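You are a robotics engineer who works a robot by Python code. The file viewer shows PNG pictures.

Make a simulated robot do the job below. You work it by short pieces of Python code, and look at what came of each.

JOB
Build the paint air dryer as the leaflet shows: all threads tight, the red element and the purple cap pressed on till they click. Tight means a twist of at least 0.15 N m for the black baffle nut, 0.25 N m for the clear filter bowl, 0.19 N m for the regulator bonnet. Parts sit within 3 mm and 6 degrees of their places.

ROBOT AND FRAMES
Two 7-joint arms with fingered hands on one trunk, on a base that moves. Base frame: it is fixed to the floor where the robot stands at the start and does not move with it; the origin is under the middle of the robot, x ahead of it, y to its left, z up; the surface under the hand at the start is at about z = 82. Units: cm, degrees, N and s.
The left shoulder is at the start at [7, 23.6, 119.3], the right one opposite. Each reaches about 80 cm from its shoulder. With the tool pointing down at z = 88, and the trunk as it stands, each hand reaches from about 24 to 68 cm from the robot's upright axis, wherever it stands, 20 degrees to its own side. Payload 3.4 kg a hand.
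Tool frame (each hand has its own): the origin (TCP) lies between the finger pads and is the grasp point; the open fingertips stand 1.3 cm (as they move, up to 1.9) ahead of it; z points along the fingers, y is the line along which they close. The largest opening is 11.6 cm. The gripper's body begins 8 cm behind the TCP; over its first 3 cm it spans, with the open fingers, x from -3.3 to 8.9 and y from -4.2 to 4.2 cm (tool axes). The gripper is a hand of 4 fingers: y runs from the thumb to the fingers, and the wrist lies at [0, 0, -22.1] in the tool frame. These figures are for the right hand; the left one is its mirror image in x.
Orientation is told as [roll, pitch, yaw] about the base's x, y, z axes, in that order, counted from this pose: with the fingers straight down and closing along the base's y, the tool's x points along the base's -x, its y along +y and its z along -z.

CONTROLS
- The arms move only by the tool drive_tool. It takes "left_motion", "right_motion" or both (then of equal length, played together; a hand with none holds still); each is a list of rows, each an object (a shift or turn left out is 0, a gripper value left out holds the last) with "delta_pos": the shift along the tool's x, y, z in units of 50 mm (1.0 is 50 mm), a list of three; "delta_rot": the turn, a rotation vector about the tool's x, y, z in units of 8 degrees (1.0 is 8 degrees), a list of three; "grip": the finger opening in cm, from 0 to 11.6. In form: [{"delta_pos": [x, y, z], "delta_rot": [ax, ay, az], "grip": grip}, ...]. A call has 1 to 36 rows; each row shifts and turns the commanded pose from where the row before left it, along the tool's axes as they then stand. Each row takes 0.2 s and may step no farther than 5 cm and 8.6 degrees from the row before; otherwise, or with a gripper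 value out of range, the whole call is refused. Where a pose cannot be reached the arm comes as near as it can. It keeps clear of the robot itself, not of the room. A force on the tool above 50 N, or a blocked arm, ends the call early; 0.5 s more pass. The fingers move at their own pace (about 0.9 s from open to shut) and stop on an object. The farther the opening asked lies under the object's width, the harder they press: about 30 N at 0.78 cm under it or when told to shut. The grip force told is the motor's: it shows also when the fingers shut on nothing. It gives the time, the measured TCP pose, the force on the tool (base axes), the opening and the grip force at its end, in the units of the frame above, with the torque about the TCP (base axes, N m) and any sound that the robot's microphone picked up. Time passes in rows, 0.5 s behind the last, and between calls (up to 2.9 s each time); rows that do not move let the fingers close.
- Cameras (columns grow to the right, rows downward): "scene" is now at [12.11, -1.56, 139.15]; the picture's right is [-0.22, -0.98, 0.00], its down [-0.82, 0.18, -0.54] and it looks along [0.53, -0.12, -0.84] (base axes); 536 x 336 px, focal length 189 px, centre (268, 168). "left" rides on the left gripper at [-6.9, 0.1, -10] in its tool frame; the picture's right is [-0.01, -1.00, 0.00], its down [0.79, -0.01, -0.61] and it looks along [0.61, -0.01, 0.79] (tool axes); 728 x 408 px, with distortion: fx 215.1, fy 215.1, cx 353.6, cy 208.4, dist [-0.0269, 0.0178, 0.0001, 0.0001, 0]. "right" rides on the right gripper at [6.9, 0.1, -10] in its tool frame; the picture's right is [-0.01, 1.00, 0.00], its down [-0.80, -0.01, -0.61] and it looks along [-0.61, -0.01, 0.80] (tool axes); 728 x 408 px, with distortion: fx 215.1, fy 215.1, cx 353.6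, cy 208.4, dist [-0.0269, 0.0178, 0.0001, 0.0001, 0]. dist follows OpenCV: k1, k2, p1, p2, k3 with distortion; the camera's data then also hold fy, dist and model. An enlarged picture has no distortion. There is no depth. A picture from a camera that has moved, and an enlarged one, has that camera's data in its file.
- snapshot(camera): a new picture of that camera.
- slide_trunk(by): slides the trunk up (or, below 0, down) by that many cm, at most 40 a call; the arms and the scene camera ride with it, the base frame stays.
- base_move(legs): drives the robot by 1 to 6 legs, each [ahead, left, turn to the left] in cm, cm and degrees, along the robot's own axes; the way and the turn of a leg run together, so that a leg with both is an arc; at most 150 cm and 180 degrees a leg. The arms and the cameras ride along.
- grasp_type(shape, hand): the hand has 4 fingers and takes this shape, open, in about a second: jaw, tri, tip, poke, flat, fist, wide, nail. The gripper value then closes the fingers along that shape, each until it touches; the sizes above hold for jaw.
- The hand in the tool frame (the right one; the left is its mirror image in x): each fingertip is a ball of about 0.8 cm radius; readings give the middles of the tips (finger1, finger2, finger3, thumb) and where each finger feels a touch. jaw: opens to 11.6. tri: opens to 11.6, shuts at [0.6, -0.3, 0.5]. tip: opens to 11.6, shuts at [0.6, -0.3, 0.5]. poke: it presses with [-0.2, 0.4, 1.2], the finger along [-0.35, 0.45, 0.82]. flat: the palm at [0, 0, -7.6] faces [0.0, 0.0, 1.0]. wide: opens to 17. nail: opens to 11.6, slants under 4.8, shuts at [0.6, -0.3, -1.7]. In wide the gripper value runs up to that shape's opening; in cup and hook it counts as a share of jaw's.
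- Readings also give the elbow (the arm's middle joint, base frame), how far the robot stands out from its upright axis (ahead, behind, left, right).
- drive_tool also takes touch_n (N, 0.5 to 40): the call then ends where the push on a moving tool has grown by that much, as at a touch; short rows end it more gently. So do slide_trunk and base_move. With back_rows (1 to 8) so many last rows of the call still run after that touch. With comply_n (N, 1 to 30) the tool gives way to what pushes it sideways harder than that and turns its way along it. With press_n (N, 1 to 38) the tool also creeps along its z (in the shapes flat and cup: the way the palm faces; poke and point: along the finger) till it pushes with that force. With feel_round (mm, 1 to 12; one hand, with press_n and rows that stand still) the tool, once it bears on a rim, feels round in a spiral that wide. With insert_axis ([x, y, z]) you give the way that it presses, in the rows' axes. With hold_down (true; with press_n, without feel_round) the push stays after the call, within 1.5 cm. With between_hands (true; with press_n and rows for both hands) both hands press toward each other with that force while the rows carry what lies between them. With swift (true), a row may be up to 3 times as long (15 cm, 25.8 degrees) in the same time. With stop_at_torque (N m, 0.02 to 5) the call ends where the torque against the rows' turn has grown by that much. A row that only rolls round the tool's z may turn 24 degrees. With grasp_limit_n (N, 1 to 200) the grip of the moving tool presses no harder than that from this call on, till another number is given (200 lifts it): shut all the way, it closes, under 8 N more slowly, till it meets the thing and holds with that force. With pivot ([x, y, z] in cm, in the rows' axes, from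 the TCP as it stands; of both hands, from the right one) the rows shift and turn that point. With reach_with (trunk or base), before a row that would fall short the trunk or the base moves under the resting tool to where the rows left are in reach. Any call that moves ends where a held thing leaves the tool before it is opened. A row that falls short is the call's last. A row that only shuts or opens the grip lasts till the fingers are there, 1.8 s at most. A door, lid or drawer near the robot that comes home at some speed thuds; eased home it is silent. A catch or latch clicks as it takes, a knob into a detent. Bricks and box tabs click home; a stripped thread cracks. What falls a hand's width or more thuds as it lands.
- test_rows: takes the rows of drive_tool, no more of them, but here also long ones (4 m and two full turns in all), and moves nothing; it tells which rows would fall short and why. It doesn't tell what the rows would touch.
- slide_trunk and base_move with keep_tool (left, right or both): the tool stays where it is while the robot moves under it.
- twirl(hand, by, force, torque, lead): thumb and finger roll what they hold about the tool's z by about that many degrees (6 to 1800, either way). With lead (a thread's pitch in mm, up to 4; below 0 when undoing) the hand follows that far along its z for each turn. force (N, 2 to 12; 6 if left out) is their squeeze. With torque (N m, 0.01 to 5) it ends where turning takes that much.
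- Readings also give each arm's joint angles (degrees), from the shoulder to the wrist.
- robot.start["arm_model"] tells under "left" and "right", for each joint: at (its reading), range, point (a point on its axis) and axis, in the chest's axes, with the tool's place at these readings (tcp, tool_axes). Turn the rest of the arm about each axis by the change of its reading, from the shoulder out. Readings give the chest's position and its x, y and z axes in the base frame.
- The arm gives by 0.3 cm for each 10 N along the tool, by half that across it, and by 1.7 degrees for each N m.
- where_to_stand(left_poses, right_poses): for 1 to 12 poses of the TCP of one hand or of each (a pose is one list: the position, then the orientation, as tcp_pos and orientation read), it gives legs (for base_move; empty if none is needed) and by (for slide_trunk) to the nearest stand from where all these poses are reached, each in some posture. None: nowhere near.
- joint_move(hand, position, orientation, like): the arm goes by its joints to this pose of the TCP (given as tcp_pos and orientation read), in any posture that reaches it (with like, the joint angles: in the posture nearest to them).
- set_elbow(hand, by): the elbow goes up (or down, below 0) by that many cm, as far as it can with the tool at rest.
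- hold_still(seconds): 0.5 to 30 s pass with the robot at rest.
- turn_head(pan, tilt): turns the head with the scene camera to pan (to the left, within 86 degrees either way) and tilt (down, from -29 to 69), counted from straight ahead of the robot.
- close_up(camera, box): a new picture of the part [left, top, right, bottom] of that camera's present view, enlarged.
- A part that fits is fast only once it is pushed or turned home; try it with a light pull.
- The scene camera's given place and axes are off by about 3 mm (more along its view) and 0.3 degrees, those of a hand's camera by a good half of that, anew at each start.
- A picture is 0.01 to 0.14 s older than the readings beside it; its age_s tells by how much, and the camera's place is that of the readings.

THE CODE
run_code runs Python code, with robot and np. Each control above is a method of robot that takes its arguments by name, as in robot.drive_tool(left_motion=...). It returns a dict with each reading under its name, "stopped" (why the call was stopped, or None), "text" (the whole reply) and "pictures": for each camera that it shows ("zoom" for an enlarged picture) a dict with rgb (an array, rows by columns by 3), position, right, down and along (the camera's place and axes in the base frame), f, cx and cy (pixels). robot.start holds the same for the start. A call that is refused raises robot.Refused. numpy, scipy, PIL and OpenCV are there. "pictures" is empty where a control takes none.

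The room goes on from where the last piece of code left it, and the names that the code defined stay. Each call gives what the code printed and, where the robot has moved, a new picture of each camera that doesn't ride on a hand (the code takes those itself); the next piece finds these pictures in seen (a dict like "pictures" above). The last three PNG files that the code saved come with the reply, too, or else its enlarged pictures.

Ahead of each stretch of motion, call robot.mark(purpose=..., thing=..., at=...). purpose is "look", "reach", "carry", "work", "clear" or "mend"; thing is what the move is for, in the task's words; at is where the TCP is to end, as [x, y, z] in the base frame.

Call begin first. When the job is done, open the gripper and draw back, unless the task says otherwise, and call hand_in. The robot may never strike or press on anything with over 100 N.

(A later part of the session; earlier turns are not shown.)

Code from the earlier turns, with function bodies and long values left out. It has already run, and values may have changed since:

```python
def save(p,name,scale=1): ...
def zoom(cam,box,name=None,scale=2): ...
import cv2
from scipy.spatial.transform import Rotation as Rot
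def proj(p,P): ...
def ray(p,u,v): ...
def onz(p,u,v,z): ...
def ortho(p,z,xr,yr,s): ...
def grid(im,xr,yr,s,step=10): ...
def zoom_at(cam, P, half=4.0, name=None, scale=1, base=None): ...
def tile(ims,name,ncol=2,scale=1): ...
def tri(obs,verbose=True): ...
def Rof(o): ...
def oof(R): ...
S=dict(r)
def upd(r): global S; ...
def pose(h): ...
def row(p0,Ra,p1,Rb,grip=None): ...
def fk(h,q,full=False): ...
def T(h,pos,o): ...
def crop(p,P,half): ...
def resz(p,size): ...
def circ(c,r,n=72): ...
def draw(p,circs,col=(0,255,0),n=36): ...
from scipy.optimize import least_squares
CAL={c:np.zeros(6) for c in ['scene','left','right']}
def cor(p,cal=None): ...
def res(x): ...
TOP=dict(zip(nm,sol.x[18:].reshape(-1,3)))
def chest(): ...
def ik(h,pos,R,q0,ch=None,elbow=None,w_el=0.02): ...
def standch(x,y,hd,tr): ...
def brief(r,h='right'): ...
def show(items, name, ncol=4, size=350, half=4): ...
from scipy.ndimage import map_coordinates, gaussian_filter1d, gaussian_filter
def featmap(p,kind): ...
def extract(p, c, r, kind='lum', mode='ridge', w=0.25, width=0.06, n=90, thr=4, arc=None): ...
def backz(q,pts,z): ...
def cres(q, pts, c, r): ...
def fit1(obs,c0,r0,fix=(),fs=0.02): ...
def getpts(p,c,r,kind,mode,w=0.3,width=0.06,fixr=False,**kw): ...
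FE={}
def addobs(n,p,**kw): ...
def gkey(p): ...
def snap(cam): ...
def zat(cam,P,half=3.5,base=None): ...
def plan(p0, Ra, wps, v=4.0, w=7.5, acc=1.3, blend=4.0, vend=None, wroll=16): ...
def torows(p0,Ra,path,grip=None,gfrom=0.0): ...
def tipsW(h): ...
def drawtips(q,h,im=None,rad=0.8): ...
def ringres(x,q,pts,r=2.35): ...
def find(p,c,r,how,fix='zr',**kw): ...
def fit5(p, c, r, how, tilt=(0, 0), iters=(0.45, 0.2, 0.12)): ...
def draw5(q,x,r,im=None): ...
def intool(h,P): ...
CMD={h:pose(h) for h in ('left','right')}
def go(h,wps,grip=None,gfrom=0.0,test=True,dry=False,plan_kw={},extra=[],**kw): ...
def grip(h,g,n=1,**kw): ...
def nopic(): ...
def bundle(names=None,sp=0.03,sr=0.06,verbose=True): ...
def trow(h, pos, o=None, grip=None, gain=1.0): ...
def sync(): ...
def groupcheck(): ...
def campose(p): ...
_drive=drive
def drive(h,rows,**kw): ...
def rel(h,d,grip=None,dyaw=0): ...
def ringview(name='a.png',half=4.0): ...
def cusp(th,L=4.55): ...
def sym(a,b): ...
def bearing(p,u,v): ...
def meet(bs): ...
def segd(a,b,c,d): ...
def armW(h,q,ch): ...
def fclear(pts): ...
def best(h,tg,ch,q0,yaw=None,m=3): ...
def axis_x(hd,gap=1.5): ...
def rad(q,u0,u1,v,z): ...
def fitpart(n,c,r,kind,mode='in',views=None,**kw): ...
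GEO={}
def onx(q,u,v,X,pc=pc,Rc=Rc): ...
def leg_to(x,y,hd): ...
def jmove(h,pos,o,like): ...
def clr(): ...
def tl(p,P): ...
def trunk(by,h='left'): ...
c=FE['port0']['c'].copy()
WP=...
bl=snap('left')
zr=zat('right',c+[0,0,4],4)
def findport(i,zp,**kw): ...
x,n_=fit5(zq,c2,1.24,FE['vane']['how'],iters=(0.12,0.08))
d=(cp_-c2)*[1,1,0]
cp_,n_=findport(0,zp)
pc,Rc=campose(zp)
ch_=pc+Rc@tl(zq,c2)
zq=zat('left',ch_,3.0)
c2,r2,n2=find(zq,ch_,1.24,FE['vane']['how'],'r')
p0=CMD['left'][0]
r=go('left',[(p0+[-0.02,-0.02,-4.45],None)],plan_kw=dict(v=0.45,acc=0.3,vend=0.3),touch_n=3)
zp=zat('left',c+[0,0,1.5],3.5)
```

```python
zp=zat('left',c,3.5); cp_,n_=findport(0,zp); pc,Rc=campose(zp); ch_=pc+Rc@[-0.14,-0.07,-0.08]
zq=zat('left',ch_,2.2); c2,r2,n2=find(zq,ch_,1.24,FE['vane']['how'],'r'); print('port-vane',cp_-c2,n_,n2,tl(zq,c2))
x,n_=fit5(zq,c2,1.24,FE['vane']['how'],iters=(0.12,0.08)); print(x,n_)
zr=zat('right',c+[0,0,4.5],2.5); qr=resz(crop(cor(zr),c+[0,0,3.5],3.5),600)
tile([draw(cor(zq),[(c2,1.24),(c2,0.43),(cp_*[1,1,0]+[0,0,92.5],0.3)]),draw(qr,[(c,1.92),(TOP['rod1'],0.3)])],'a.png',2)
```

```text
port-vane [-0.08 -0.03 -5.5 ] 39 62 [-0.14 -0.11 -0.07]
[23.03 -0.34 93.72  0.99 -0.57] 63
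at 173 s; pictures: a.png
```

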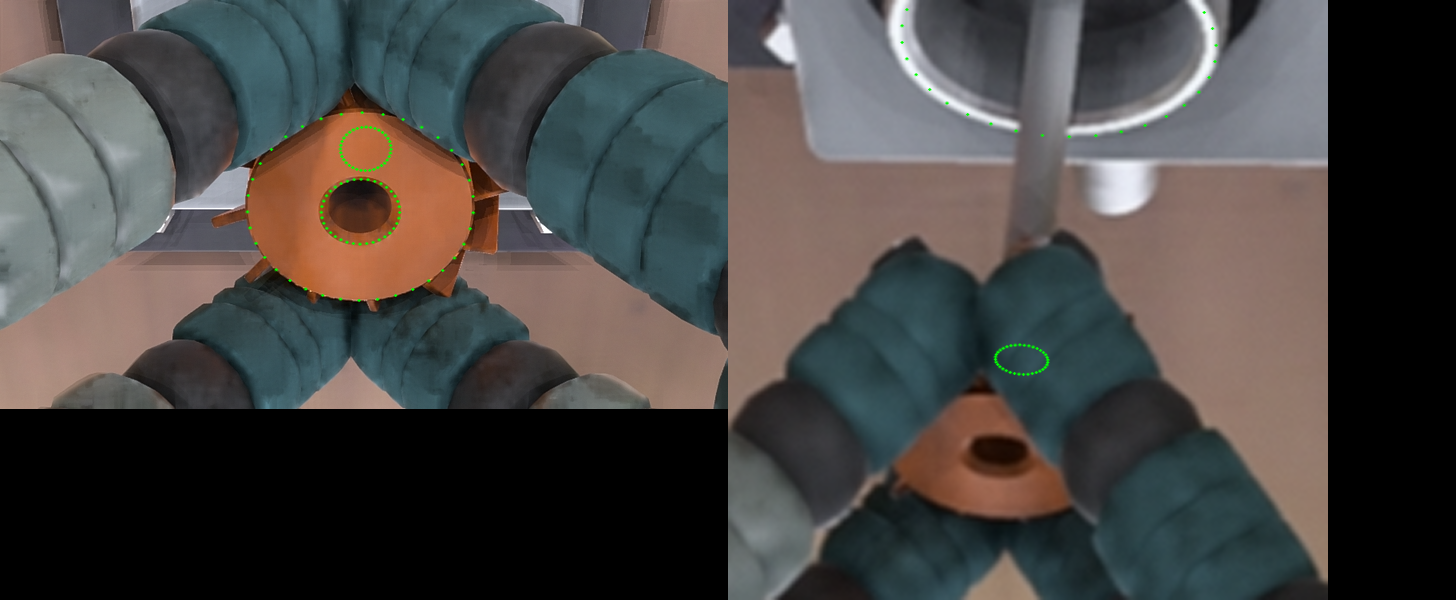

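```python
r=drive('left',[rel('left',[-0.11,-0.04,0.1]),{}])
p0=CMD['left'][0]
r=go('left',[(p0+[0,0,-3.9],None)],plan_kw=dict(v=0.4,acc=0.15,vend=0.3),touch_n=3.5)
zp=zat('left',c+[0,0,1.5],3.5); tile([draw(cor(zp),[(c,1.92)])],'a.png',1)
```

```text
t=173.7 left pos [23.31, -0.37, 93.68] ori [0.0, 0.3, -90.0] F [-0.7, 0.1, -1.2] T [-0.01, 0.04, 0.0] open 0.21 gf 8.5 stopped=None
   left_touch: [[-1.65, 0.48, 0.52], [1.58, 0.22, 0.3], [1.57, -0.66, 0.35], [-1.69, -0.57, 0.46]]
   left joints allow a turn about the tool's z of: [170.0, -210.0]
   measured-commanded [ 0.19 -0.12 -0.16]
   picture pose [23.27 -0.27 93.74] [ -0.27   0.18 -89.95] minus commanded [ 0.15 -0.02 -0.1 ]
t=176.4 left pos [23.21, -0.34, 89.76] ori [0.0, 0.3, -90.0] F [2.1, -0.4, 0.8] T [0.03, 0.0, -0.02] open 0.21 gf 8.1 stopped=None
   left_touch: [[-1.7, 0.49, 0.46], [1.42, 0.41, 0.22], [1.49, -0.49, 0.3], [-1.73, -0.47, 0.47]]
   left joints allow a turn about the tool's z of: [170.0, -210.0]
   measured-commanded [ 0.09 -0.09 -0.18]
   picture pose [23.14 -0.22 89.94] [ -0.24   0.13 -89.98] minus commanded [ 0.02  0.03 -0.  ]
at 176 s; pictures: scene, a.png
```

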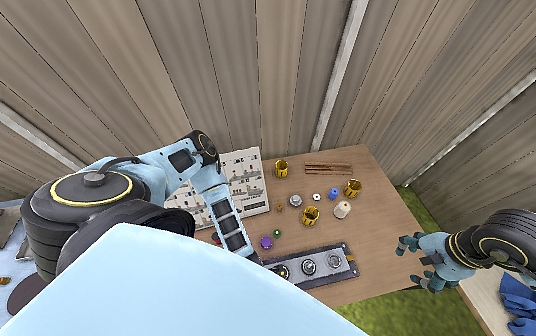

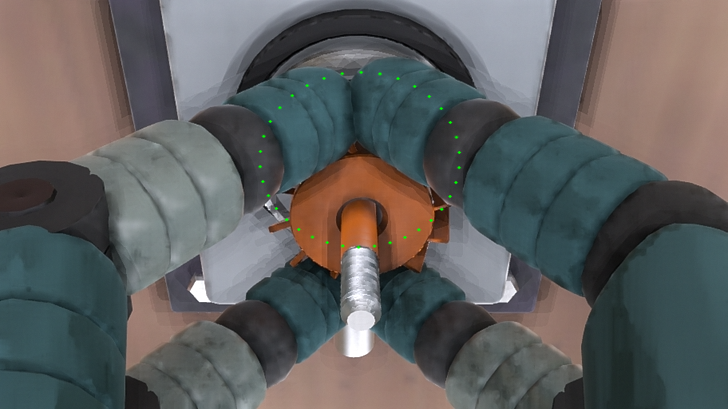

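```python
r=drive('left',[rel('left',[-0.05,0,-0.2]),{'grip':2.2},{'grip':3.8}])
zp=zat('left',c+[0,0,1],3.5); tile([draw(cor(zp),[(c,1.92),(c*[1,1,0]+[0,0,88.3],1.24)])],'a.png',1)
print(addobs('port0',zp))
```

```text
t=178.0 left pos [23.18, -0.23, 89.6] ori [0.0, 0.3, -90.0] F [0.5, 0.2, -0.5] T [0.01, -0.01, 0.0] open 3.63 gf 0.1 stopped=None
   left_mean force: [0.12, 0.25, 0.37]
   left joints allow a turn about the tool's z of: [170.0, -210.0]
   measured-commanded [ 0.11  0.02 -0.14]
   picture pose [23.04 -0.23 89.59] [ -0.25   0.19 -90.02] minus commanded [-0.03  0.02 -0.15]
81
at 178 s; pictures: scene, a.png
```

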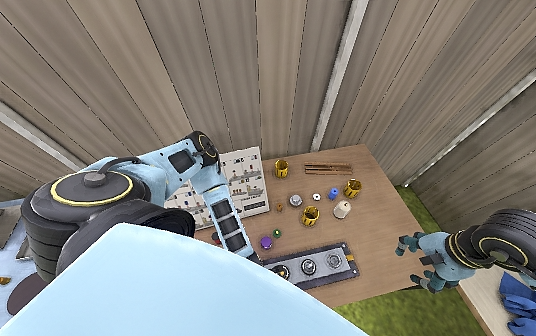

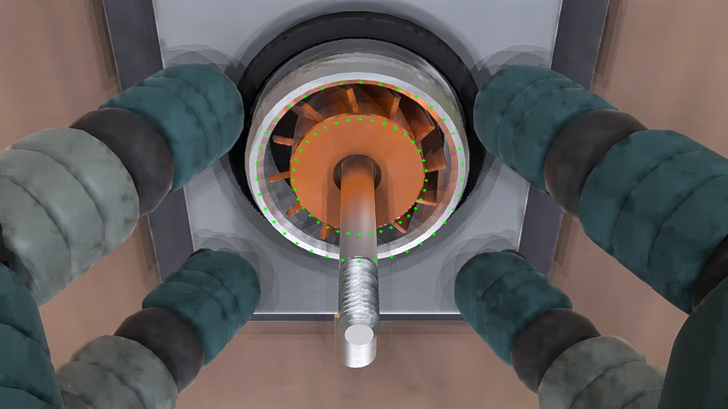

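```python
bundle(sp=0.07,verbose=False); print(CAL['left'],FE['port0']['c'])
cb,rb=fitpart('bronze',GEO['bronze'][0],1.18,'lum')
robot.mark(purpose='reach',thing='bronze element',at=[cb[0],cb[1]-1.9,84.6])
p0=CMD['left'][0]; e=np.array([0.02,0,-0.1])
WP=[(p0+[0,0,6.5],-90),([cb[0]-4,cb[1]-1.2,94],-90),([cb[0],cb[1]-1.9,91],-90),([cb[0],cb[1]-1.9,87.3],-90)]
r=go('left',WP,plan_kw=dict(v=4,vend=0.5,blend=3)); print(r['left_joint angles'],r['left_elbow'])
zq=zat('left',cb,4); HB=dict(kind='lum',mode='in',width=0.025,w=0.3,thr=5)
c2,r2,n2=find(zq,cb,rb,HB,'z'); print(c2,r2,n2,tl(zq,c2))
tile([draw(cor(zq),[(c2,r2)])],'a.png',1)
```

```text
[ 0.05 -0.04 -0.13  0.07  0.16  0.17] [23.03 -0.44 88.28]
bronze [ 48.17 -15.44  85.2 ] 1.18 [79, 90, 54, 75, 86, 84]
t=181.6 left pos [48.26, -17.35, 87.14] ori [0.1, -0.2, -90.0] F [0.1, 0.1, -0.5] T [0.02, -0.01, 0.01] open 3.67 gf 0.0 stopped=None
   left joints allow a turn about the tool's z of: [100.0, -260.0]
   measured-commanded [ 0.09 -0.01 -0.16]
   picture pose [ 48.1  -17.34  87.18] [ -0.04  -0.35 -90.02] minus commanded [-0.08 -0.   -0.12]
[68.4, 28.5, -119.0, 79.3, -106.0, 48.8, -74.5] [51.5, 5.19, 129.63]
[ 48.1  -15.53  85.2 ] 1.17786517593135 67 [1.82 0.01 1.96]
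at 182 s; pictures: scene, a.png
```

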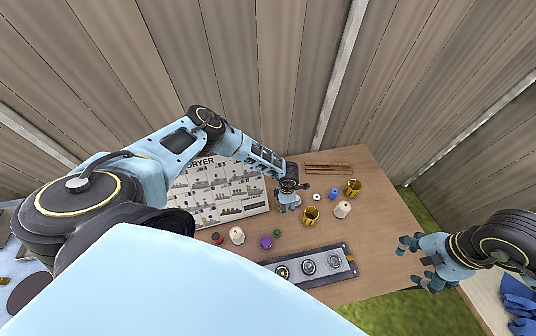

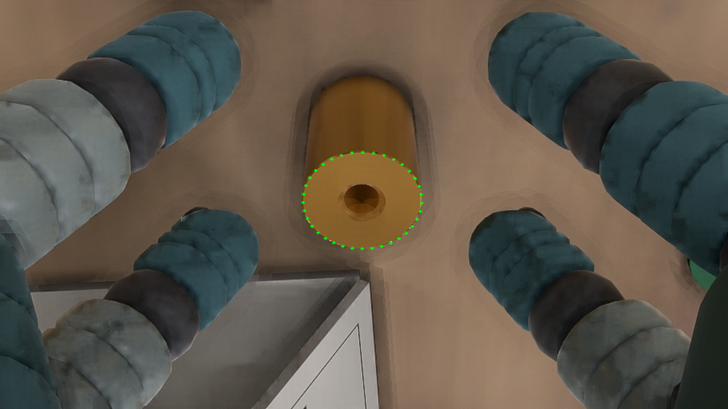

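```python
p0=CMD['left'][0]
r=go('left',[(p0+[0.03,0.02,-2.55],None)],plan_kw=dict(v=1.2,vend=0.4),extra=[{'grip':1.3},{}],grasp_limit_n=6); print(r['left_fingertips'])
zq=zat('left',cb-[0,0,1],3.2); c2,r2,n2=find(zq,cb,1.18,HB,'r'); print(c2,r2,n2,tl(zq,c2))
tile([draw(cor(zq),[(c2,1.18),(c2-[0,0,3.12],1.2)])],'a.png',1)
```

```text
t=184.3 left pos [48.23, -17.3, 84.74] ori [0.2, -0.3, -90.0] F [0.1, -0.2, 1.4] T [-0.03, -0.01, -0.01] open 1.42 gf 0.0 stopped=None
   left_mean force: [0.15, -0.02, 0.03]
   left_touch: [-, [1.89, 1.16, 0.62], [1.86, -1.07, 0.61], -]
   left joints allow a turn about the tool's z of: [90.0, -260.0]
   picture pose [ 48.22 -17.31  84.67] [ -0.02  -0.37 -89.98] minus commanded [ 0.01  0.01 -0.08]
[[-1.86, 1.35, 0.35], [1.88, 1.75, 0.64], [1.89, -1.72, 0.57], [-1.91, -1.36, 0.39]]
[ 48.19 -15.54  85.25] 1.18 75 [ 1.76 -0.03 -0.59]
at 184 s; pictures: scene, a.png
```

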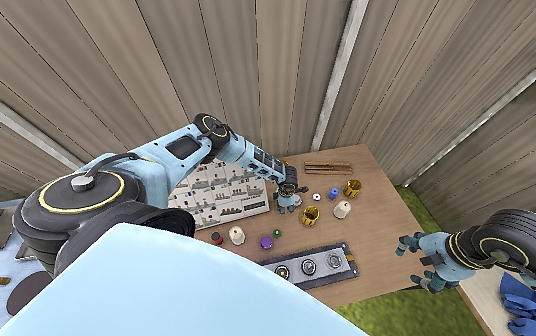

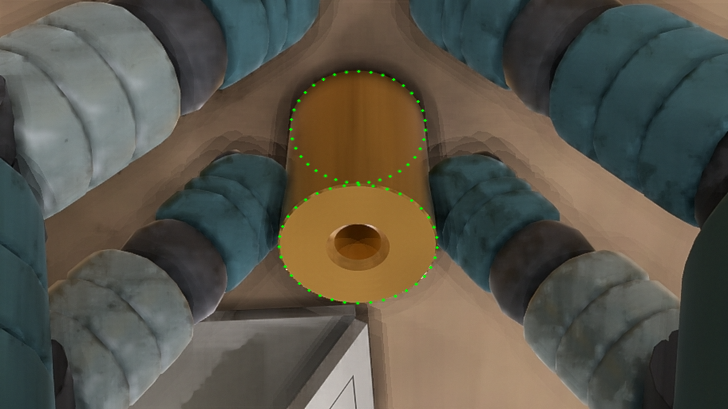

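```python
import inspect
print(S.keys())
print(pose('left'))
print(HB)
```

```text
dict_keys(['stopped', 'text', 'clock', 'left_tcp_pos', 'left_orientation', 'left_force', 'left_mean force', 'left_wrist_torque', 'left_opening', 'left_gripper_force', 'left_shape', 'left_fingertips', 'left_touch', 'left_joint angles', 'left_elbow', 'right_tcp_pos', 'right_orientation', 'right_force', 'right_mean force', 'right_wrist_torque', 'right_opening', 'right_gripper_force', 'right_shape', 'right_fingertips', 'right_joint angles', 'right_elbow', "left joints allow a turn about the tool's z of", 'trunk travel left (down, up)', 'robot x, y, heading', 'stands out', 'chest position', 'chest axes', 'head pan, tilt', 'pictures'])
(array([ 48.23, -17.3 ,  84.74]), array([[-0.  ,  1.  ,  0.  ],
       [ 1.  ,  0.  , -0.01],
       [-0.01,  0.  , -1.  ]]))
{'kind': 'lum', 'mode': 'in', 'width': 0.025, 'w': 0.3, 'thr': 5}
at 184 s; pictures: none, as the robot has not moved
```

```python
print(S['text'])
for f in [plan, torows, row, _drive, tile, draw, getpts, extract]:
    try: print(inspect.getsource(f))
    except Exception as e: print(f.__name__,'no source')
p=snap('left'); q=snap('scene'); pr=snap('right')
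tile([p['rgb'],q['rgb'],pr['rgb']],'a',2,1)
```

```text
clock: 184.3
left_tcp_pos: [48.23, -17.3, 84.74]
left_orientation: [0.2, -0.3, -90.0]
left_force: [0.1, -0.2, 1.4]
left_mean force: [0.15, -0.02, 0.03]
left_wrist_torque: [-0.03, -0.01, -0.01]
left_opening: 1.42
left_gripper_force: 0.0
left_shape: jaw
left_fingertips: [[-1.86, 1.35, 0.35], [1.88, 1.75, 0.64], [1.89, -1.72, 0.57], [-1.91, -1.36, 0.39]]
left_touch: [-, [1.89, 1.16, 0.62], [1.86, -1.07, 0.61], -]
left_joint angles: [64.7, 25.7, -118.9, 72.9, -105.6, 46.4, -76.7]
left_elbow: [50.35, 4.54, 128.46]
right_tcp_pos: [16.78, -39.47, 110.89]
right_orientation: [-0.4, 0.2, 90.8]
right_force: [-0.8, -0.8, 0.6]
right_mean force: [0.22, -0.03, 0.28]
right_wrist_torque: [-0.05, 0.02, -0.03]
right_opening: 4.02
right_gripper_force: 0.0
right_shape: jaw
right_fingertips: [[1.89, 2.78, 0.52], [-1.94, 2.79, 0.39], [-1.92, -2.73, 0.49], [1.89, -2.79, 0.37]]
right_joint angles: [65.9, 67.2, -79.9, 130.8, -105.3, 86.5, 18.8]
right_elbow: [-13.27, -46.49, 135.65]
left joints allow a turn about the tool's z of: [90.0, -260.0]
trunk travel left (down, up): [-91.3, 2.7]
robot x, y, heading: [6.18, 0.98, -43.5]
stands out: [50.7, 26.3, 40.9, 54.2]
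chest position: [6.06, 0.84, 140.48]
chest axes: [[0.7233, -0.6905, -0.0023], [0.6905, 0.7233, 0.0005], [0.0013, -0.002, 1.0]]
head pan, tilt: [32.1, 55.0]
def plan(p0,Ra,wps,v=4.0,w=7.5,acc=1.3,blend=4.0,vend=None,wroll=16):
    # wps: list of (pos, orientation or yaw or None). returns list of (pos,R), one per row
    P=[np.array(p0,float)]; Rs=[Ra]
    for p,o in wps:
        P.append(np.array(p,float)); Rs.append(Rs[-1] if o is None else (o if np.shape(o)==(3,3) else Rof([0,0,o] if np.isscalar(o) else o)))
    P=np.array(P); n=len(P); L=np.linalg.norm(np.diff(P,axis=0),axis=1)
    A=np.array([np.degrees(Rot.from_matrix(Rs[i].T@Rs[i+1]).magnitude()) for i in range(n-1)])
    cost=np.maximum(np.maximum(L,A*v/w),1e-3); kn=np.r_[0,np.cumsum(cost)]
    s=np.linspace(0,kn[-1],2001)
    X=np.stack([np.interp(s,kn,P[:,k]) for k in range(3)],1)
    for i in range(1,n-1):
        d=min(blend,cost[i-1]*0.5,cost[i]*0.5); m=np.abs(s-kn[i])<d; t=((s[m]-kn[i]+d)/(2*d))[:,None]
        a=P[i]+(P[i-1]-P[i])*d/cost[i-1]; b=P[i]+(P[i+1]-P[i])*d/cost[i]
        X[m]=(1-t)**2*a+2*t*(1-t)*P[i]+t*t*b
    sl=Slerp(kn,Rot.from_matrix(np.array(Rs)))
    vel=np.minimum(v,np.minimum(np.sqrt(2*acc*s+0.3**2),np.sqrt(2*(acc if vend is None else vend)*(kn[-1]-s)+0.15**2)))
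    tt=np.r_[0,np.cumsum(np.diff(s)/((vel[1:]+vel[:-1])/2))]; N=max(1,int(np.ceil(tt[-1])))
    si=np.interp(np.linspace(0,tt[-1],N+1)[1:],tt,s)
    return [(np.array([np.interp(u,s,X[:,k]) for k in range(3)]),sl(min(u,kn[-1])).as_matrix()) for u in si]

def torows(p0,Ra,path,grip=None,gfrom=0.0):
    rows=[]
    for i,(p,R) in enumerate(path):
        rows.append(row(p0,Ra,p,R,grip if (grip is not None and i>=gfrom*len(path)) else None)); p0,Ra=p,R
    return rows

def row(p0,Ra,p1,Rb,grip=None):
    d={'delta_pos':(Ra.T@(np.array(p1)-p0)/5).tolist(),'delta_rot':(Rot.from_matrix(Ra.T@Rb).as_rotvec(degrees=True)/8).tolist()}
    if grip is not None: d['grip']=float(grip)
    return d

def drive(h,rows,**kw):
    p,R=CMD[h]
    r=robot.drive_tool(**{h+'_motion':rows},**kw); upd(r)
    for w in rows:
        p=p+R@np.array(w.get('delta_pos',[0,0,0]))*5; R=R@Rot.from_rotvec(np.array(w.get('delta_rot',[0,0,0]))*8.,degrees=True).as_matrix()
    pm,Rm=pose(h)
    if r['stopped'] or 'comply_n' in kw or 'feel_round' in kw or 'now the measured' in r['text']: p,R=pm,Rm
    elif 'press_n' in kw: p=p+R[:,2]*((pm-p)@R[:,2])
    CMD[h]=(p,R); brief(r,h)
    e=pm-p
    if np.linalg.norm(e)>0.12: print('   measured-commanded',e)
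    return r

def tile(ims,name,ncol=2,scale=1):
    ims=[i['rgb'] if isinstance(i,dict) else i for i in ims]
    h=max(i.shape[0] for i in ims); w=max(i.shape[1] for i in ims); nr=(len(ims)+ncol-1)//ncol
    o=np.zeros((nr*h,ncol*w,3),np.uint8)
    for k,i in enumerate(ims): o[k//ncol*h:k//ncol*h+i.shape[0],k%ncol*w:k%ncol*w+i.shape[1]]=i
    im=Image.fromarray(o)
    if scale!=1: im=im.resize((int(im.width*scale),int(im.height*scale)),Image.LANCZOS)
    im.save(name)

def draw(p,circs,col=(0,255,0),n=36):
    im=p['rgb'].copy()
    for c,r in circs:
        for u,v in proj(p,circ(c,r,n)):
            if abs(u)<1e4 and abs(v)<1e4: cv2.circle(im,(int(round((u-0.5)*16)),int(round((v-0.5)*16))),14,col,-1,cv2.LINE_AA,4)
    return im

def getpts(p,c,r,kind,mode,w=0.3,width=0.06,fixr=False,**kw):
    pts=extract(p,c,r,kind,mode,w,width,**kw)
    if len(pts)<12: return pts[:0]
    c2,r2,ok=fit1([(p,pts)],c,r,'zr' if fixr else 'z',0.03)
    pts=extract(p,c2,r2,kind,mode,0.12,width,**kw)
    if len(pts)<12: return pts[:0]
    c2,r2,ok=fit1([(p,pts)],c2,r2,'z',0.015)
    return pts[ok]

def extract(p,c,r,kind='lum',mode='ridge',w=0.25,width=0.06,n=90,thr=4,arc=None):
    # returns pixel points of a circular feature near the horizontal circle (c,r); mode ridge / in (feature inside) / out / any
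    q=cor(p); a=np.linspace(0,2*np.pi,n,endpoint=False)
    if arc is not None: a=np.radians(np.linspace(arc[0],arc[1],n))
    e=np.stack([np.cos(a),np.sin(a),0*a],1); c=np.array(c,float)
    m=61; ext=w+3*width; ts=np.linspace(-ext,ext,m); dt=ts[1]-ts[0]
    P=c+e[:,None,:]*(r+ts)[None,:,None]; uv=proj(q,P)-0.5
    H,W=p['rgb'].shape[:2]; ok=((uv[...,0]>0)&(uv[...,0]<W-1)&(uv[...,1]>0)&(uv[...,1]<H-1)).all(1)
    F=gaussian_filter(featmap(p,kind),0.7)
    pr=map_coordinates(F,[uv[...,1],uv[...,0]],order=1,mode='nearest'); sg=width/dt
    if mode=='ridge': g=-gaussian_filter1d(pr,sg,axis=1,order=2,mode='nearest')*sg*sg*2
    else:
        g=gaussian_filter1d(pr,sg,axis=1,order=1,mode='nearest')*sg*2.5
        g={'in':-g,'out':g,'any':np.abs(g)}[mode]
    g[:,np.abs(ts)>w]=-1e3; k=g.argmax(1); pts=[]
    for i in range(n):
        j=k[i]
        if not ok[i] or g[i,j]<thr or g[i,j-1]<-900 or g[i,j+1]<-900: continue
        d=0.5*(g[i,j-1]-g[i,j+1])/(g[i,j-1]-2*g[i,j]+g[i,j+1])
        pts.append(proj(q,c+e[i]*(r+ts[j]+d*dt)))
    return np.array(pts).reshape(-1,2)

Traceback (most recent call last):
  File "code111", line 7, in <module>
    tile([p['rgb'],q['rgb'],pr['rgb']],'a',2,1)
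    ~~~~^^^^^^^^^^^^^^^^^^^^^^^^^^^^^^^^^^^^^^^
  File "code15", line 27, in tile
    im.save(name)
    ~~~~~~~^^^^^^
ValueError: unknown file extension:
at 184 s; pictures: none, as the robot has not moved
```

```python
tile([p['rgb'],q['rgb'],pr['rgb']],'a.png',2,1)
```

```text
at 184 s; pictures: a.png
```

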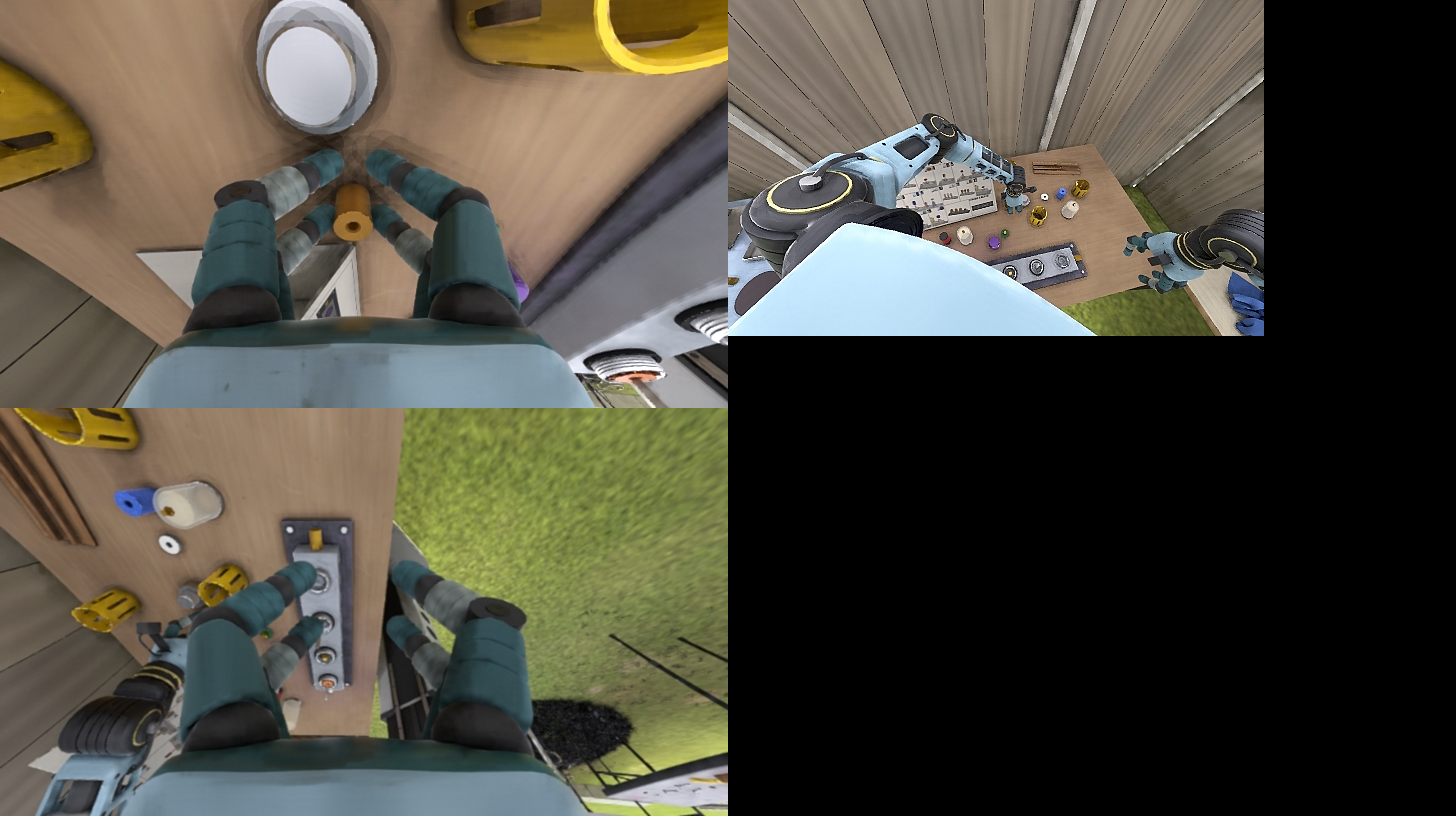

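```python
robot.mark(purpose='carry',thing='bronze element',at=[23.03,-2.19,90.8])
go('left',[([48.22,-17.31,93],-90),([36,-9,97.5],-90),([23.1,-2.2,97.5],-90),([23.1,-2.2,96.0],-90)],dry=True)
r=grip('left',0.8,1,grasp_limit_n=6)
print(S['left_fingertips'],S.get('left_touch'))
```

```text
13 every row is in reach
t=189.4 left pos [48.23, -17.3, 84.71] ori [0.1, -0.2, -90.0] F [0.5, 0.0, 0.2] T [0.03, -0.02, 0.01] open 1.21 gf 6.0 stopped=None
   left_mean force: [-0.02, 0.06, 0.47]
   left_touch: [-, [1.9, 1.1, 0.46], [1.85, -1.11, 0.5], -]
   left joints allow a turn about the tool's z of: [90.0, -260.0]
   picture pose [ 48.21 -17.3   84.64] [ -0.03  -0.36 -89.98] minus commanded [ 0.01  0.02 -0.11]
[[-1.94, 0.51, 0.14], [1.9, 1.67, 0.53], [1.95, -1.66, 0.53], [-1.9, -0.85, 0.18]] [None, [1.9, 1.1, 0.46], [1.85, -1.11, 0.5], None]
at 189 s; pictures: scene
```

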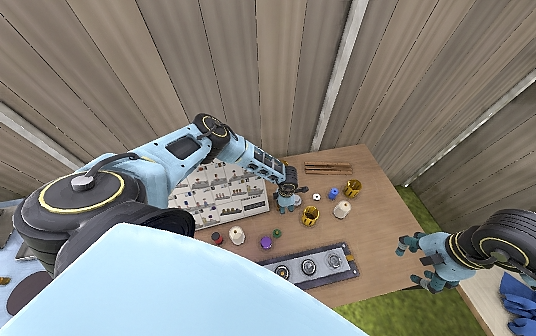

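```python
r=go('left',[([48.22,-17.31,93],-90),([36,-9,97.5],-90),([23.1,-2.25,97.5],-90),([23.1,-2.25,96.0],-90)],plan_kw=dict(v=3.5))
print(S['left_fingertips'],S.get('left_touch'))
p=snap('left')
zp=zat('left',[23.03,-0.43,92],5.5,base=p)
zr=zat('right',[23.03,-0.43,92.5],5)
tile([p['rgb'],zp['rgb'],zr['rgb']],'a.png',2,1)
```

```text
t=192.8 left pos [23.08, -2.08, 95.7] ori [0.2, -0.2, -90.0] F [-0.1, 0.4, -1.2] T [-0.01, -0.03, 0.02] open 1.21 gf 6.4 stopped=None
   left_touch: [-, [1.88, 1.11, 0.49], [1.89, -1.14, 0.48], -]
   left joints allow a turn about the tool's z of: [180.0, -220.0]
   measured-commanded [-0.02  0.17 -0.3 ]
   picture pose [22.94 -2.09 95.68] [ -0.13  -0.28 -89.99] minus commanded [-0.16  0.16 -0.32]
[[-1.94, 0.51, 0.14], [1.9, 1.67, 0.53], [1.95, -1.66, 0.53], [-1.9, -0.85, 0.18]] [None, [1.88, 1.11, 0.49], [1.89, -1.14, 0.48], None]
at 193 s; pictures: scene, a.png
```

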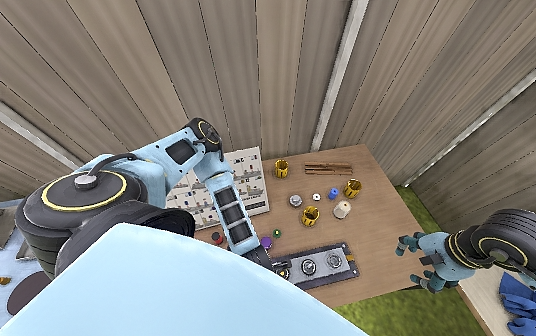

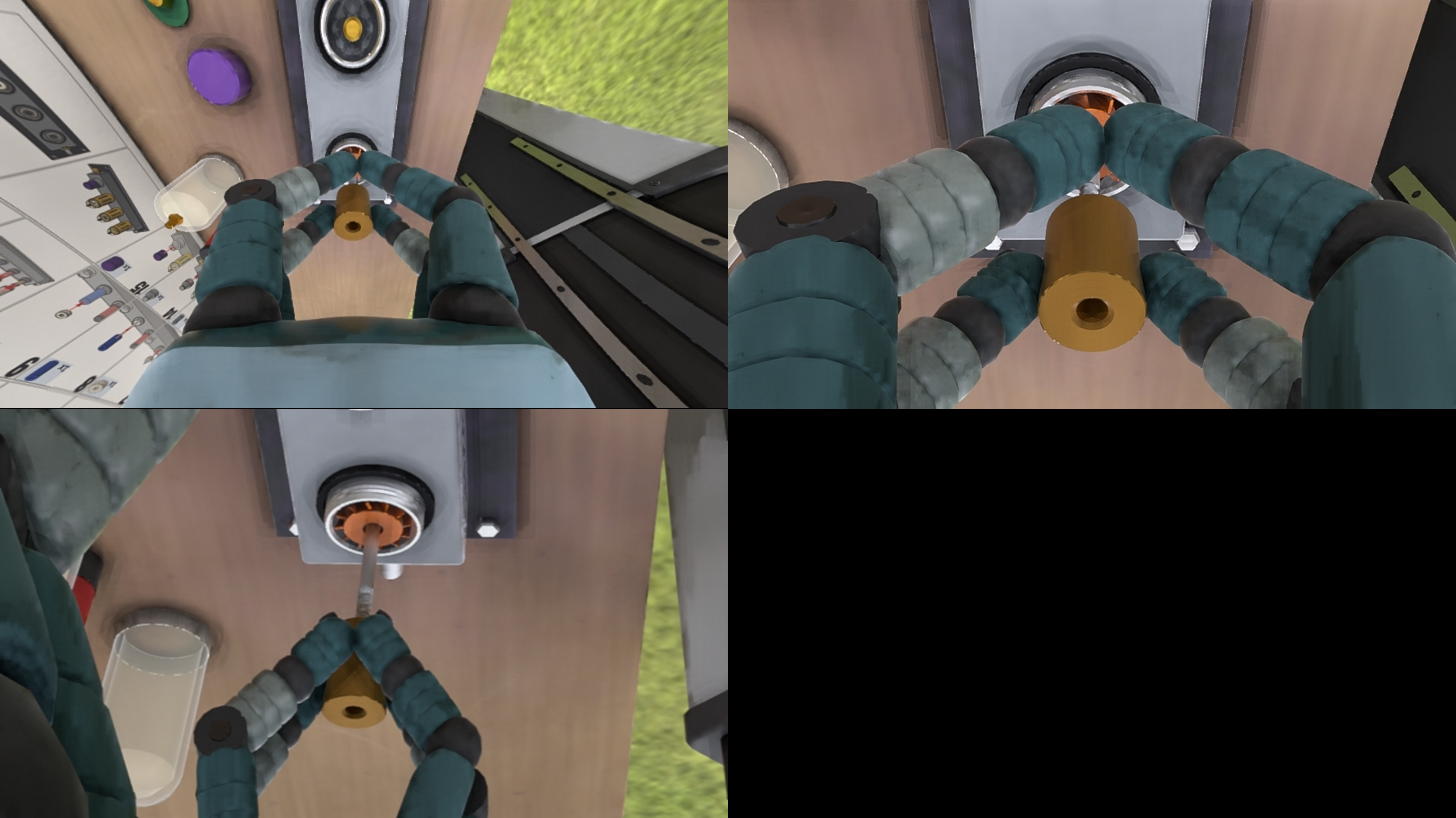

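```python
pc,Rc=campose(p)
ctop=pc+Rc@np.array([1.76,-0.03,-0.59])
zb=zat('left',ctop+[0,0,-1.5],2.8,base=p)
x,n=fit5(zb,ctop,1.18,HB); print('top',x,n,tl(zb,x[:3]))
c2,r2,n=find(zb,ctop,1.18,HB,fix='r'); print('top',c2,r2,n,tl(zb,c2))
z0=zat('left',FE['port0']['c'],3.2,base=p); z1=zat('left',FE['port1']['c'],3.2,base=p)
print(FE['port0'],FE['port1'])
print(findport(0,z0),findport(1,z1))
print('right cam',findport(0,zr))
c3,r3,n=find(zr,c2,1.18,HB,fix='zr'); print('right cam top',c3,n)
cb=c2-[0,0,3.12]
tile([draw(zb,[(c2,1.18),(cb,1.18),(c2,0.32)]),draw(z0,[(findport(0,z0)[0],FE['port0']['r'])]),draw(zr,[(c3,1.18),(c3-[0,0,3.12],1.18)])],'a.png',2,1)
```

```text
],
       [421.09, 288.44],
       [428.17, 283.39],
       [434.91, 277.83],
       [441.56, 272.07],
       [447.59, 265.75],
       [453.6 , 259.34],
       [459.05, 252.55],
       [464.2 , 245.58],
       [468.86, 238.39],
       [473.12, 231.04],
       [477.11, 223.58],
       [480.31, 215.99],
       [483.45, 208.34],
       [485.48, 200.68],
       [487.55, 192.97],
       [488.68, 185.35],
       [489.43, 177.78],
       [489.81, 170.24],
       [489.47, 162.89],
       [488.18, 155.89],
       [486.47, 149.06],
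       [484.18, 142.51],
       [481.09, 136.43],
       [477.75, 130.49],
       [473.51, 125.22],
       [468.88, 120.28],
       [415.35, 100.99],
       [407.6 , 100.4 ],
       [399.52, 100.68],
       [391.3 , 101.42],
       [382.98, 102.45],
       [374.49, 104.92],
       [366.02, 107.28],
       [357.57, 110.51],
       [349.19, 114.18],
       [341.06, 118.77],
       [332.84, 123.04],
       [324.97, 128.19],
       [317.43, 133.9 ],
       [310.12, 139.85],
       [303.37, 146.4 ],
       [296.63, 152.89],
       [290.85, 160.09],
       [284.99, 167.14],
       [279.99, 174.6 ],
       [275.32, 182.12],
       [271.42, 189.81],
       [267.67, 197.45],
       [264.43, 205.13],
       [262.21, 212.83]])), ({'position': array([ 16.55, -46.44, 114.18]), 'right': array([-1.  , -0.  , -0.01]), 'down': array([-0.01,  0.8 ,  0.61]), 'along': array([ 0.  ,  0.61, -0.8 ]), 'f': 1273.4, 'cx': 558.7, 'cy': -192.4, 'age_s': 0.052, 'rgb': array([[[126, 104,  84],
        [127, 103,  84],
        [130, 106,  87],
        ...,
        [151, 124, 103],
        [151, 124, 104],
        [151, 125, 105]],

       [[124, 101,  82],
        [126, 102,  83],
        [126, 103,  84],
        ...,
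        [152, 125, 104],
        [151, 124, 103],
        [152, 125, 104]],

       [[121,  98,  80],
        [122, 100,  81],
        [122, 100,  81],
        ...,
        [152, 125, 104],
        [152, 125, 104],
        [151, 125, 104]],

       ...,

       [[ 37,  36,  35],
        [ 36,  35,  34],
        [ 38,  37,  36],
        ...,
        [113, 108, 107],
        [112, 109, 108],
        [113, 110, 109]],

       [[ 37,  36,  34],
        [ 37,  37,  35],
        [ 38,  37,  36],
        ...,
        [112, 108, 106],
        [112, 109, 107],
        [112, 110, 107]],

       [[ 37,  37,  34],
        [ 37,  37,  35],
        [ 37,  36,  36],
        ...,
        [111, 107, 105],
        [111, 108, 106],
        [112, 110, 106]]], shape=(409, 728, 3), dtype=uint8), 'cam': 'right'}, array([[307.21, 214.18],
       [307.96, 216.6 ],
       [308.85, 219.  ],
       [310.11, 221.35],
       [311.35, 223.71],
       [312.99, 225.99],
       [314.73, 228.25],
       [316.82, 230.42],
       [319.36, 232.42],
       [321.85, 234.43],
       [324.87, 236.17],
       [327.77, 237.95],
       [330.94, 239.55],
       [334.16, 241.11],
       [337.54, 242.53],
       [341.1 , 243.75],
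       [344.76, 244.84],
       [348.56, 245.67],
       [352.3 , 246.59],
       [356.14, 247.3 ],
       [360.03, 247.86],
       [363.95, 248.17],
       [367.88, 248.5 ],
       [371.8 , 248.48],
       [375.65, 248.26],
       [379.43, 247.87],
       [383.23, 247.52],
       [386.9 , 246.92],
       [390.44, 246.12],
       [393.99, 245.32],
       [397.24, 244.19],
       [400.63, 243.17],
       [403.67, 241.83],
       [406.49, 240.34],
       [409.12, 238.73],
       [411.58, 237.02],
       [413.88, 235.21],
       [415.8 , 233.25],
       [417.57, 231.22],
       [419.05, 229.1 ],
       [420.43, 226.93],
       [421.47, 224.68],
       [422.11, 222.35],
       [422.46, 219.99],
       [422.58, 217.59],
       [422.59, 215.19],
       [422.18, 212.76],
       [421.47, 210.35],
       [420.37, 207.96],
       [419.16, 205.58],
       [417.77, 203.22],
       [415.95, 200.94],
       [414.  , 198.69],
       [411.81, 196.5 ],
       [409.35, 194.4 ],
       [406.65, 192.4 ],
       [403.81, 190.44],
       [400.66, 188.66],
       [397.34, 186.99],
       [393.81, 185.49],
       [390.2 , 184.07],
       [386.46, 182.75],
       [382.49, 181.77],
       [378.48, 180.88],
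       [374.42, 180.12],
       [370.3 , 179.48],
       [366.14, 179.08],
       [361.98, 178.93],
       [357.83, 178.87],
       [353.72, 179.05],
       [349.61, 179.23],
       [345.71, 179.9 ],
       [341.8 , 180.5 ],
       [338.12, 181.43],
       [334.47, 182.4 ],
       [331.02, 183.56],
       [327.89, 185.  ],
       [324.71, 186.38],
       [322.09, 188.13],
       [319.82, 190.05],
       [312.16, 198.06],
       [310.33, 200.1 ],
       [308.78, 202.25],
       [307.65, 204.52],
       [307.08, 206.9 ],
       [306.97, 209.33],
       [306.92, 211.75]])), ({'position': array([ 50.1 , -30.14, 140.25]), 'right': array([-0.68, -0.73,  0.  ]), 'down': array([-0.58,  0.54,  0.61]), 'along': array([-0.44,  0.42, -0.79]), 'f': 1287.5, 'cx': 286.2, 'cy': 309.0, 'age_s': 0.044, 'rgb': array([[[170, 141, 118],
        [167, 138, 116],
        [168, 138, 118],
        ...,
        [182, 187, 200],
        [179, 182, 195],
        [176, 178, 191]],

       [[169, 140, 118],
        [167, 138, 117],
        [165, 136, 115],
        ...,
        [178, 183, 194],
        [180, 183, 192],
        [215, 215, 223]],

       [[166, 136, 116],
        [165, 135, 115],
        [165, 136, 116],
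        ...,
        [188, 190, 199],
        [215, 213, 218],
        [182, 177, 177]],

       ...,

       [[158, 127, 116],
        [158, 128, 116],
        [158, 128, 116],
        ...,
        [133, 145,  74],
        [132, 143,  71],
        [133, 144,  72]],

       [[157, 127, 114],
        [158, 128, 116],
        [159, 130, 117],
        ...,
        [137, 148,  76],
        [138, 149,  76],
        [140, 151,  78]],

       [[160, 129, 115],
        [159, 128, 115],
        [159, 129, 116],
        ...,
        [141, 152,  79],
        [142, 154,  80],
        [145, 156,  81]]], shape=(409, 728, 3), dtype=uint8), 'cam': 'left'}, array([[336.03, 185.37],
       [334.03, 186.99],
       [332.34, 188.84],
       [331.04, 190.91],
       [329.68, 192.89],
       [328.02, 194.72],
       [326.99, 196.84],
       [326.08, 198.98],
       [325.47, 201.18],
       [325.11, 203.39],
       [324.54, 207.78],
       [324.41, 209.96],
       [324.49, 212.15],
       [324.7 , 214.32],
       [325.1 , 216.47],
       [325.65, 218.59],
       [326.24, 220.71],
       [332.93, 229.83],
       [334.44, 231.56],
       [336.25, 233.08],
       [338.17, 234.51],
       [340.28, 235.74],
       [342.43, 236.93],
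       [344.74, 237.89],
       [347.1 , 238.75],
       [349.5 , 239.59],
       [352.  , 240.18],
       [354.56, 240.63],
       [357.15, 240.97],
       [359.76, 241.43],
       [362.43, 241.35],
       [365.1 , 241.23],
       [367.75, 240.84],
       [370.36, 240.26],
       [372.93, 239.58],
       [396.5 , 221.71],
       [397.35, 219.55],
       [398.24, 217.41],
       [399.06, 215.24],
       [399.51, 213.01],
       [399.96, 210.77],
       [400.  , 208.52],
       [400.05, 206.27],
       [399.81, 204.03],
       [399.16, 201.86],
       [398.45, 199.73],
       [397.65, 197.62],
       [396.82, 195.52],
       [395.72, 193.51],
       [394.65, 191.47],
       [393.32, 189.54],
       [391.66, 187.8 ],
       [389.82, 186.2 ],
       [388.07, 184.52],
       [386.25, 182.86],
       [384.29, 181.26],
       [381.97, 180.09],
       [379.08, 179.85],
       [376.79, 178.67],
       [374.47, 177.42],
       [371.81, 176.88],
       [369.12, 176.51],
       [366.38, 176.36],
       [363.65, 176.32],
       [360.92, 176.4 ],
       [358.18, 176.52],
       [355.48, 177.  ],
       [352.8 , 177.49],
       [350.17, 178.2 ],
       [347.6 , 179.07],
       [345.1 , 180.07],
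       [342.68, 181.18],
       [340.37, 182.48],
       [338.24, 183.97]]))]}
(array([22.97, -0.45, 88.28]), 36) (array([22.98, -9.91, 88.27]), 62)
right cam (array([23.09, -0.54, 88.28]), 86)
right cam top [22.97 -0.69 96.36] 36
at 193 s; pictures: a.png
```

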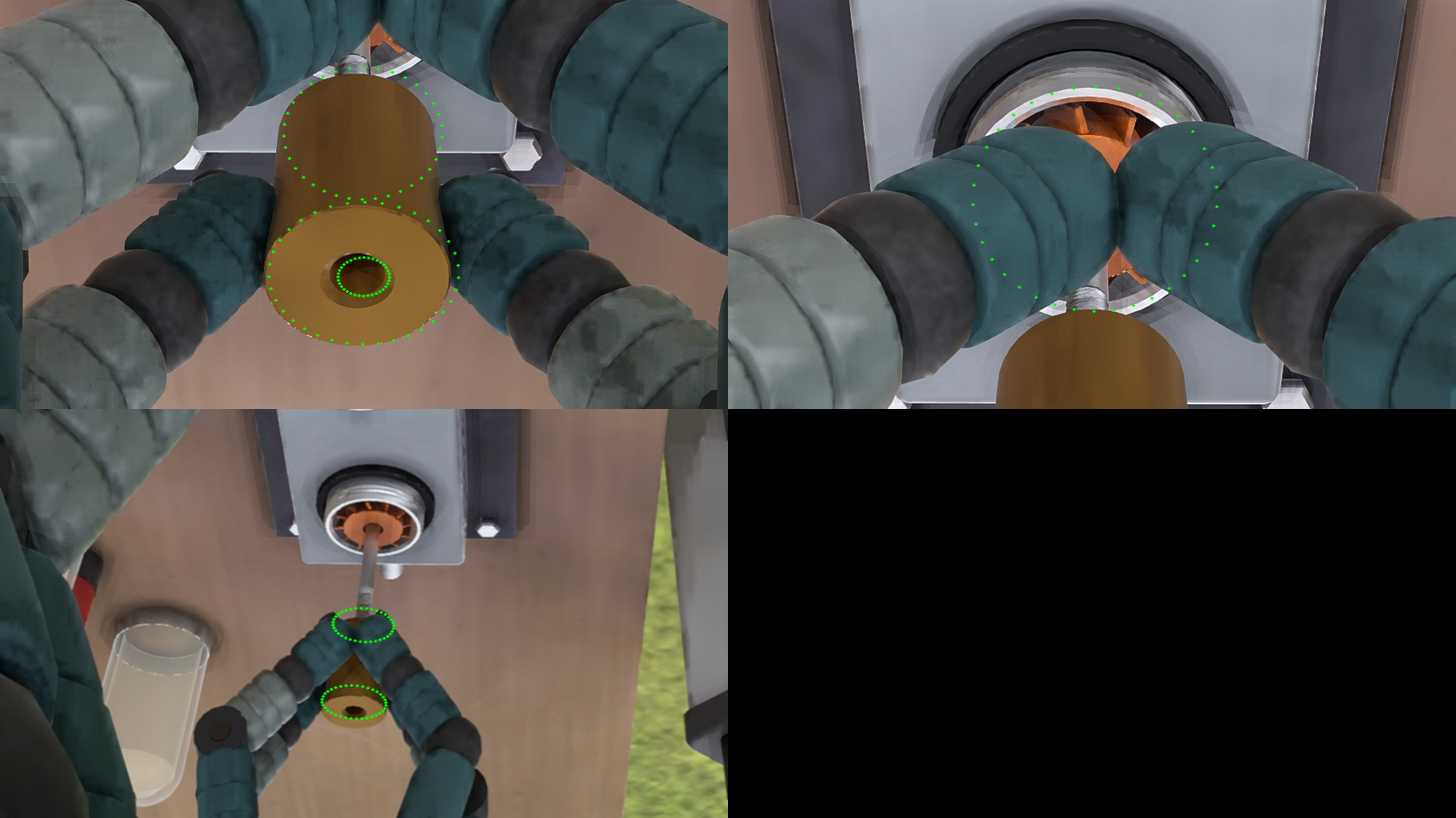

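```python
print({k:(np.round(v['c'],2).tolist(),round(v['r'],2),v['how']) for k,v in FE.items()})
print(c2,tl(zb,c2))
```

```text
{'port0': ([23.03, -0.44, 88.28], np.float64(1.92), {'kind': 'lum', 'mode': 'ridge', 'width': 0.07, 'w': 0.2, 'thr': 10}), 'port1': ([23.05, -9.93, 88.27], np.float64(1.92), {'kind': 'lum', 'mode': 'ridge', 'width': 0.07, 'w': 0.2, 'thr': 10}), 'port2': ([23.05, -19.43, 88.28], np.float64(1.93), {'kind': 'lum', 'mode': 'ridge', 'width': 0.07, 'w': 0.2, 'thr': 10}), 'port3': ([23.05, -28.93, 88.27], np.float64(1.92), {'kind': 'lum', 'mode': 'ridge', 'width': 0.07, 'w': 0.2, 'thr': 10}), 'ring0': ([65.98, -37.53, 83.64], np.float64(2.35), {'kind': 'grey', 'mode': 'ridge', 'width': 0.17, 'w': 0.45, 'thr': 8}), 'ring1': ([64.25, -44.81, 83.66], np.float64(2.34), {'kind': 'grey', 'mode': 'ridge', 'width': 0.17, 'w': 0.45, 'thr': 8}), 'ring2': ([62.52, -52.11, 83.66], np.float64(2.34), {'kind': 'grey', 'mode': 'ridge', 'width': 0.17, 'w': 0.45, 'thr': 8}), 'white': ([49.96, -33.44, 82.83], np.float64(1.59), {'kind': 'lum', 'mode': 'in', 'width': 0.04, 'w': 0.35, 'thr': 20}), 'guardA': ([41.08, -26.55, 88.96], np.float64(2.82), {'kind': 'lum', 'mode': 'ridge', 'width': 0.07, 'w': 0.35, 'thr': 10}), 'ringT': ([33.57, -19.4, 82.27], np.float64(2.35), {'kind': 'grey', 'mode': 'ridge', 'width': 0.17, 'w': 0.45, 'thr': 8}), 'vane': ([72.8, -0.29, 83.33], np.float64(1.25), {'kind': 'lum', 'mode': 'in', 'width': 0.025, 'w': 0.25, 'thr': 6})}
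[22.92 -0.42 96.36] [ 1.67 -0.02 -0.69]
at 193 s; pictures: none, as the robot has not moved
```

```python
from scipy.spatial import ConvexHull
def cylpts(x,prof,n=120):
    # x: top centre, tilt (deg); prof: list of (dz below top, r)
    Rr=Rot.from_rotvec([x[3],x[4],0],degrees=True).as_matrix(); a=np.linspace(0,2*np.pi,n,endpoint=False)
    return np.concatenate([x[:3]+np.stack([r*np.cos(a),r*np.sin(a),0*a-dz],1)@Rr.T for dz,r in prof])
def hullof(q,x,prof):
    uv=proj(q,cylpts(x,prof)); return uv[ConvexHull(uv).vertices]
def sdist(H,pts):
    A=H; B=np.roll(H,-1,0); e=B-A; n=np.stack([e[:,1],-e[:,0]],1); n/=np.linalg.norm(n,axis=1)[:,None]
    return ((pts[:,None,:]-A[None])*n[None]).sum(-1).max(1)
def siledges(q,x,prof,kind,w,thr,N=160,sg=1.2):
    H=hullof(q,x,prof); Hc=np.vstack([H,H[:1]]); s=np.r_[0,np.cumsum(np.linalg.norm(np.diff(Hc,axis=0),axis=1))]
    u=np.linspace(0,s[-1],N,endpoint=False); P=np.stack([np.interp(u,s,Hc[:,k]) for k in range(2)],1)
    t=np.roll(P,-1,0)-np.roll(P,1,0); n=np.stack([t[:,1],-t[:,0]],1); n/=np.linalg.norm(n,axis=1)[:,None]
    k=q['f']/np.dot(x[:3]-q['position'],q['along']); wp=max(w*k,2); ts=np.arange(-wp-5,wp+5.01,0.5)
    uv=P[:,None]+n[:,None]*ts[None,:,None]-0.5
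    F=gaussian_filter(kind(q) if callable(kind) else featmap(q,kind),0.7); pr=map_coordinates(F,[uv[...,1],uv[...,0]],order=1,mode='nearest')
    g=-gaussian_filter1d(pr,sg*2,axis=1,order=1,mode='nearest')*sg*2*2.5; g[:,np.abs(ts)>wp]=-1e3; out=[]
    Hh,W=F.shape
    for i in range(N):
        j=g[i].argmax()
        if g[i,j]<thr or g[i,j-1]<-900 or g[i,j+1]<-900 or not(2<P[i,0]<W-2 and 2<P[i,1]<Hh-2): continue
        d=0.5*(g[i,j-1]-g[i,j+1])/(g[i,j-1]-2*g[i,j]+g[i,j+1]); out.append(P[i]+n[i]*(ts[j]+d*0.5))
    return np.array(out).reshape(-1,2),k
def fitsil(ps,x0,prof,kind,thr=15,free=(0,1,2,3,4),ws=(0.35,0.15,0.08),prior=None):
    qs=[cor(p) for p in (ps if isinstance(ps,list) else [ps])]; x=np.r_[x0,[0,0]][:5].astype(float); free=list(free); xp=x.copy()
    for w in ws:
        obs=[(q,)+siledges(q,x,prof,kind,w,thr) for q in qs]
        def f(v):
            y=x.copy(); y[free]=v
            o=[sdist(hullof(q,y,prof),pts)/k for q,pts,k in obs if len(pts)]
            if prior is not None: o.append((y-xp)/np.array(prior)*0.02)
            return np.concatenate(o)
        s=least_squares(f,x[free],loss='cauchy',f_scale=max(0.015,w/6),x_scale=np.array([.1,.1,.1,3,3])[free]); x[free]=s.x
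    return x,int((np.abs(s.fun)<0.03).sum()),len(s.fun)
def drawsil(p,x,prof,col=(0,255,0),im=None):
    q=cor(p); im=q['rgb'].copy() if im is None else im
    for u,v in proj(q,cylpts(np.r_[x,[0,0]][:5],prof,40)):
        if abs(u)<1e4 and abs(v)<1e4: cv2.circle(im,(int(round((u-0.5)*16)),int(round((v-0.5)*16))),14,col,-1,cv2.LINE_AA,4)
    return im
def botof(x,h): return x[:3]+Rot.from_rotvec([x[3],x[4],0],degrees=True).as_matrix()@[0,0,-h]
PB=[(0,1.2),(3.12,1.2)]
for rr in (1.15,1.18,1.2):
    PBB=[(0,rr),(3.12,rr)]
    x,n,m=fitsil(zb,ctop,PBB,'yel'); print(rr,x,n,m,'tool',tl(zb,x[:3]),'bottom',botof(x,3.12))
x,n,m=fitsil(zb,ctop,PB,'yel')
zr2=zat('right',[23.03,-0.43,94],4)
xr,n,m=fitsil(zr2,x,PB,'yel',free=(0,1)); print('right',xr,n,m)
tile([drawsil(zb,x,PB),drawsil(zr2,xr,PB)],'a.png',2,1)
```

```text
1.15 [22.91 -0.62 96.52  2.05 -0.08] 147 158 tool [ 1.47 -0.02 -0.85] bottom [22.92 -0.5  93.4 ]
1.18 [22.91 -0.37 96.27  0.55 -0.09] 146 159 tool [ 1.72 -0.03 -0.6 ] bottom [22.92 -0.34 93.15]
1.2 [22.91 -0.17 96.08 -0.98 -0.1 ] 146 159 tool [ 1.92 -0.03 -0.41] bottom [22.92 -0.22 92.96]
right [23.05 -0.19 96.08 -0.98 -0.1 ] 59 69
at 193 s; pictures: a.png
```

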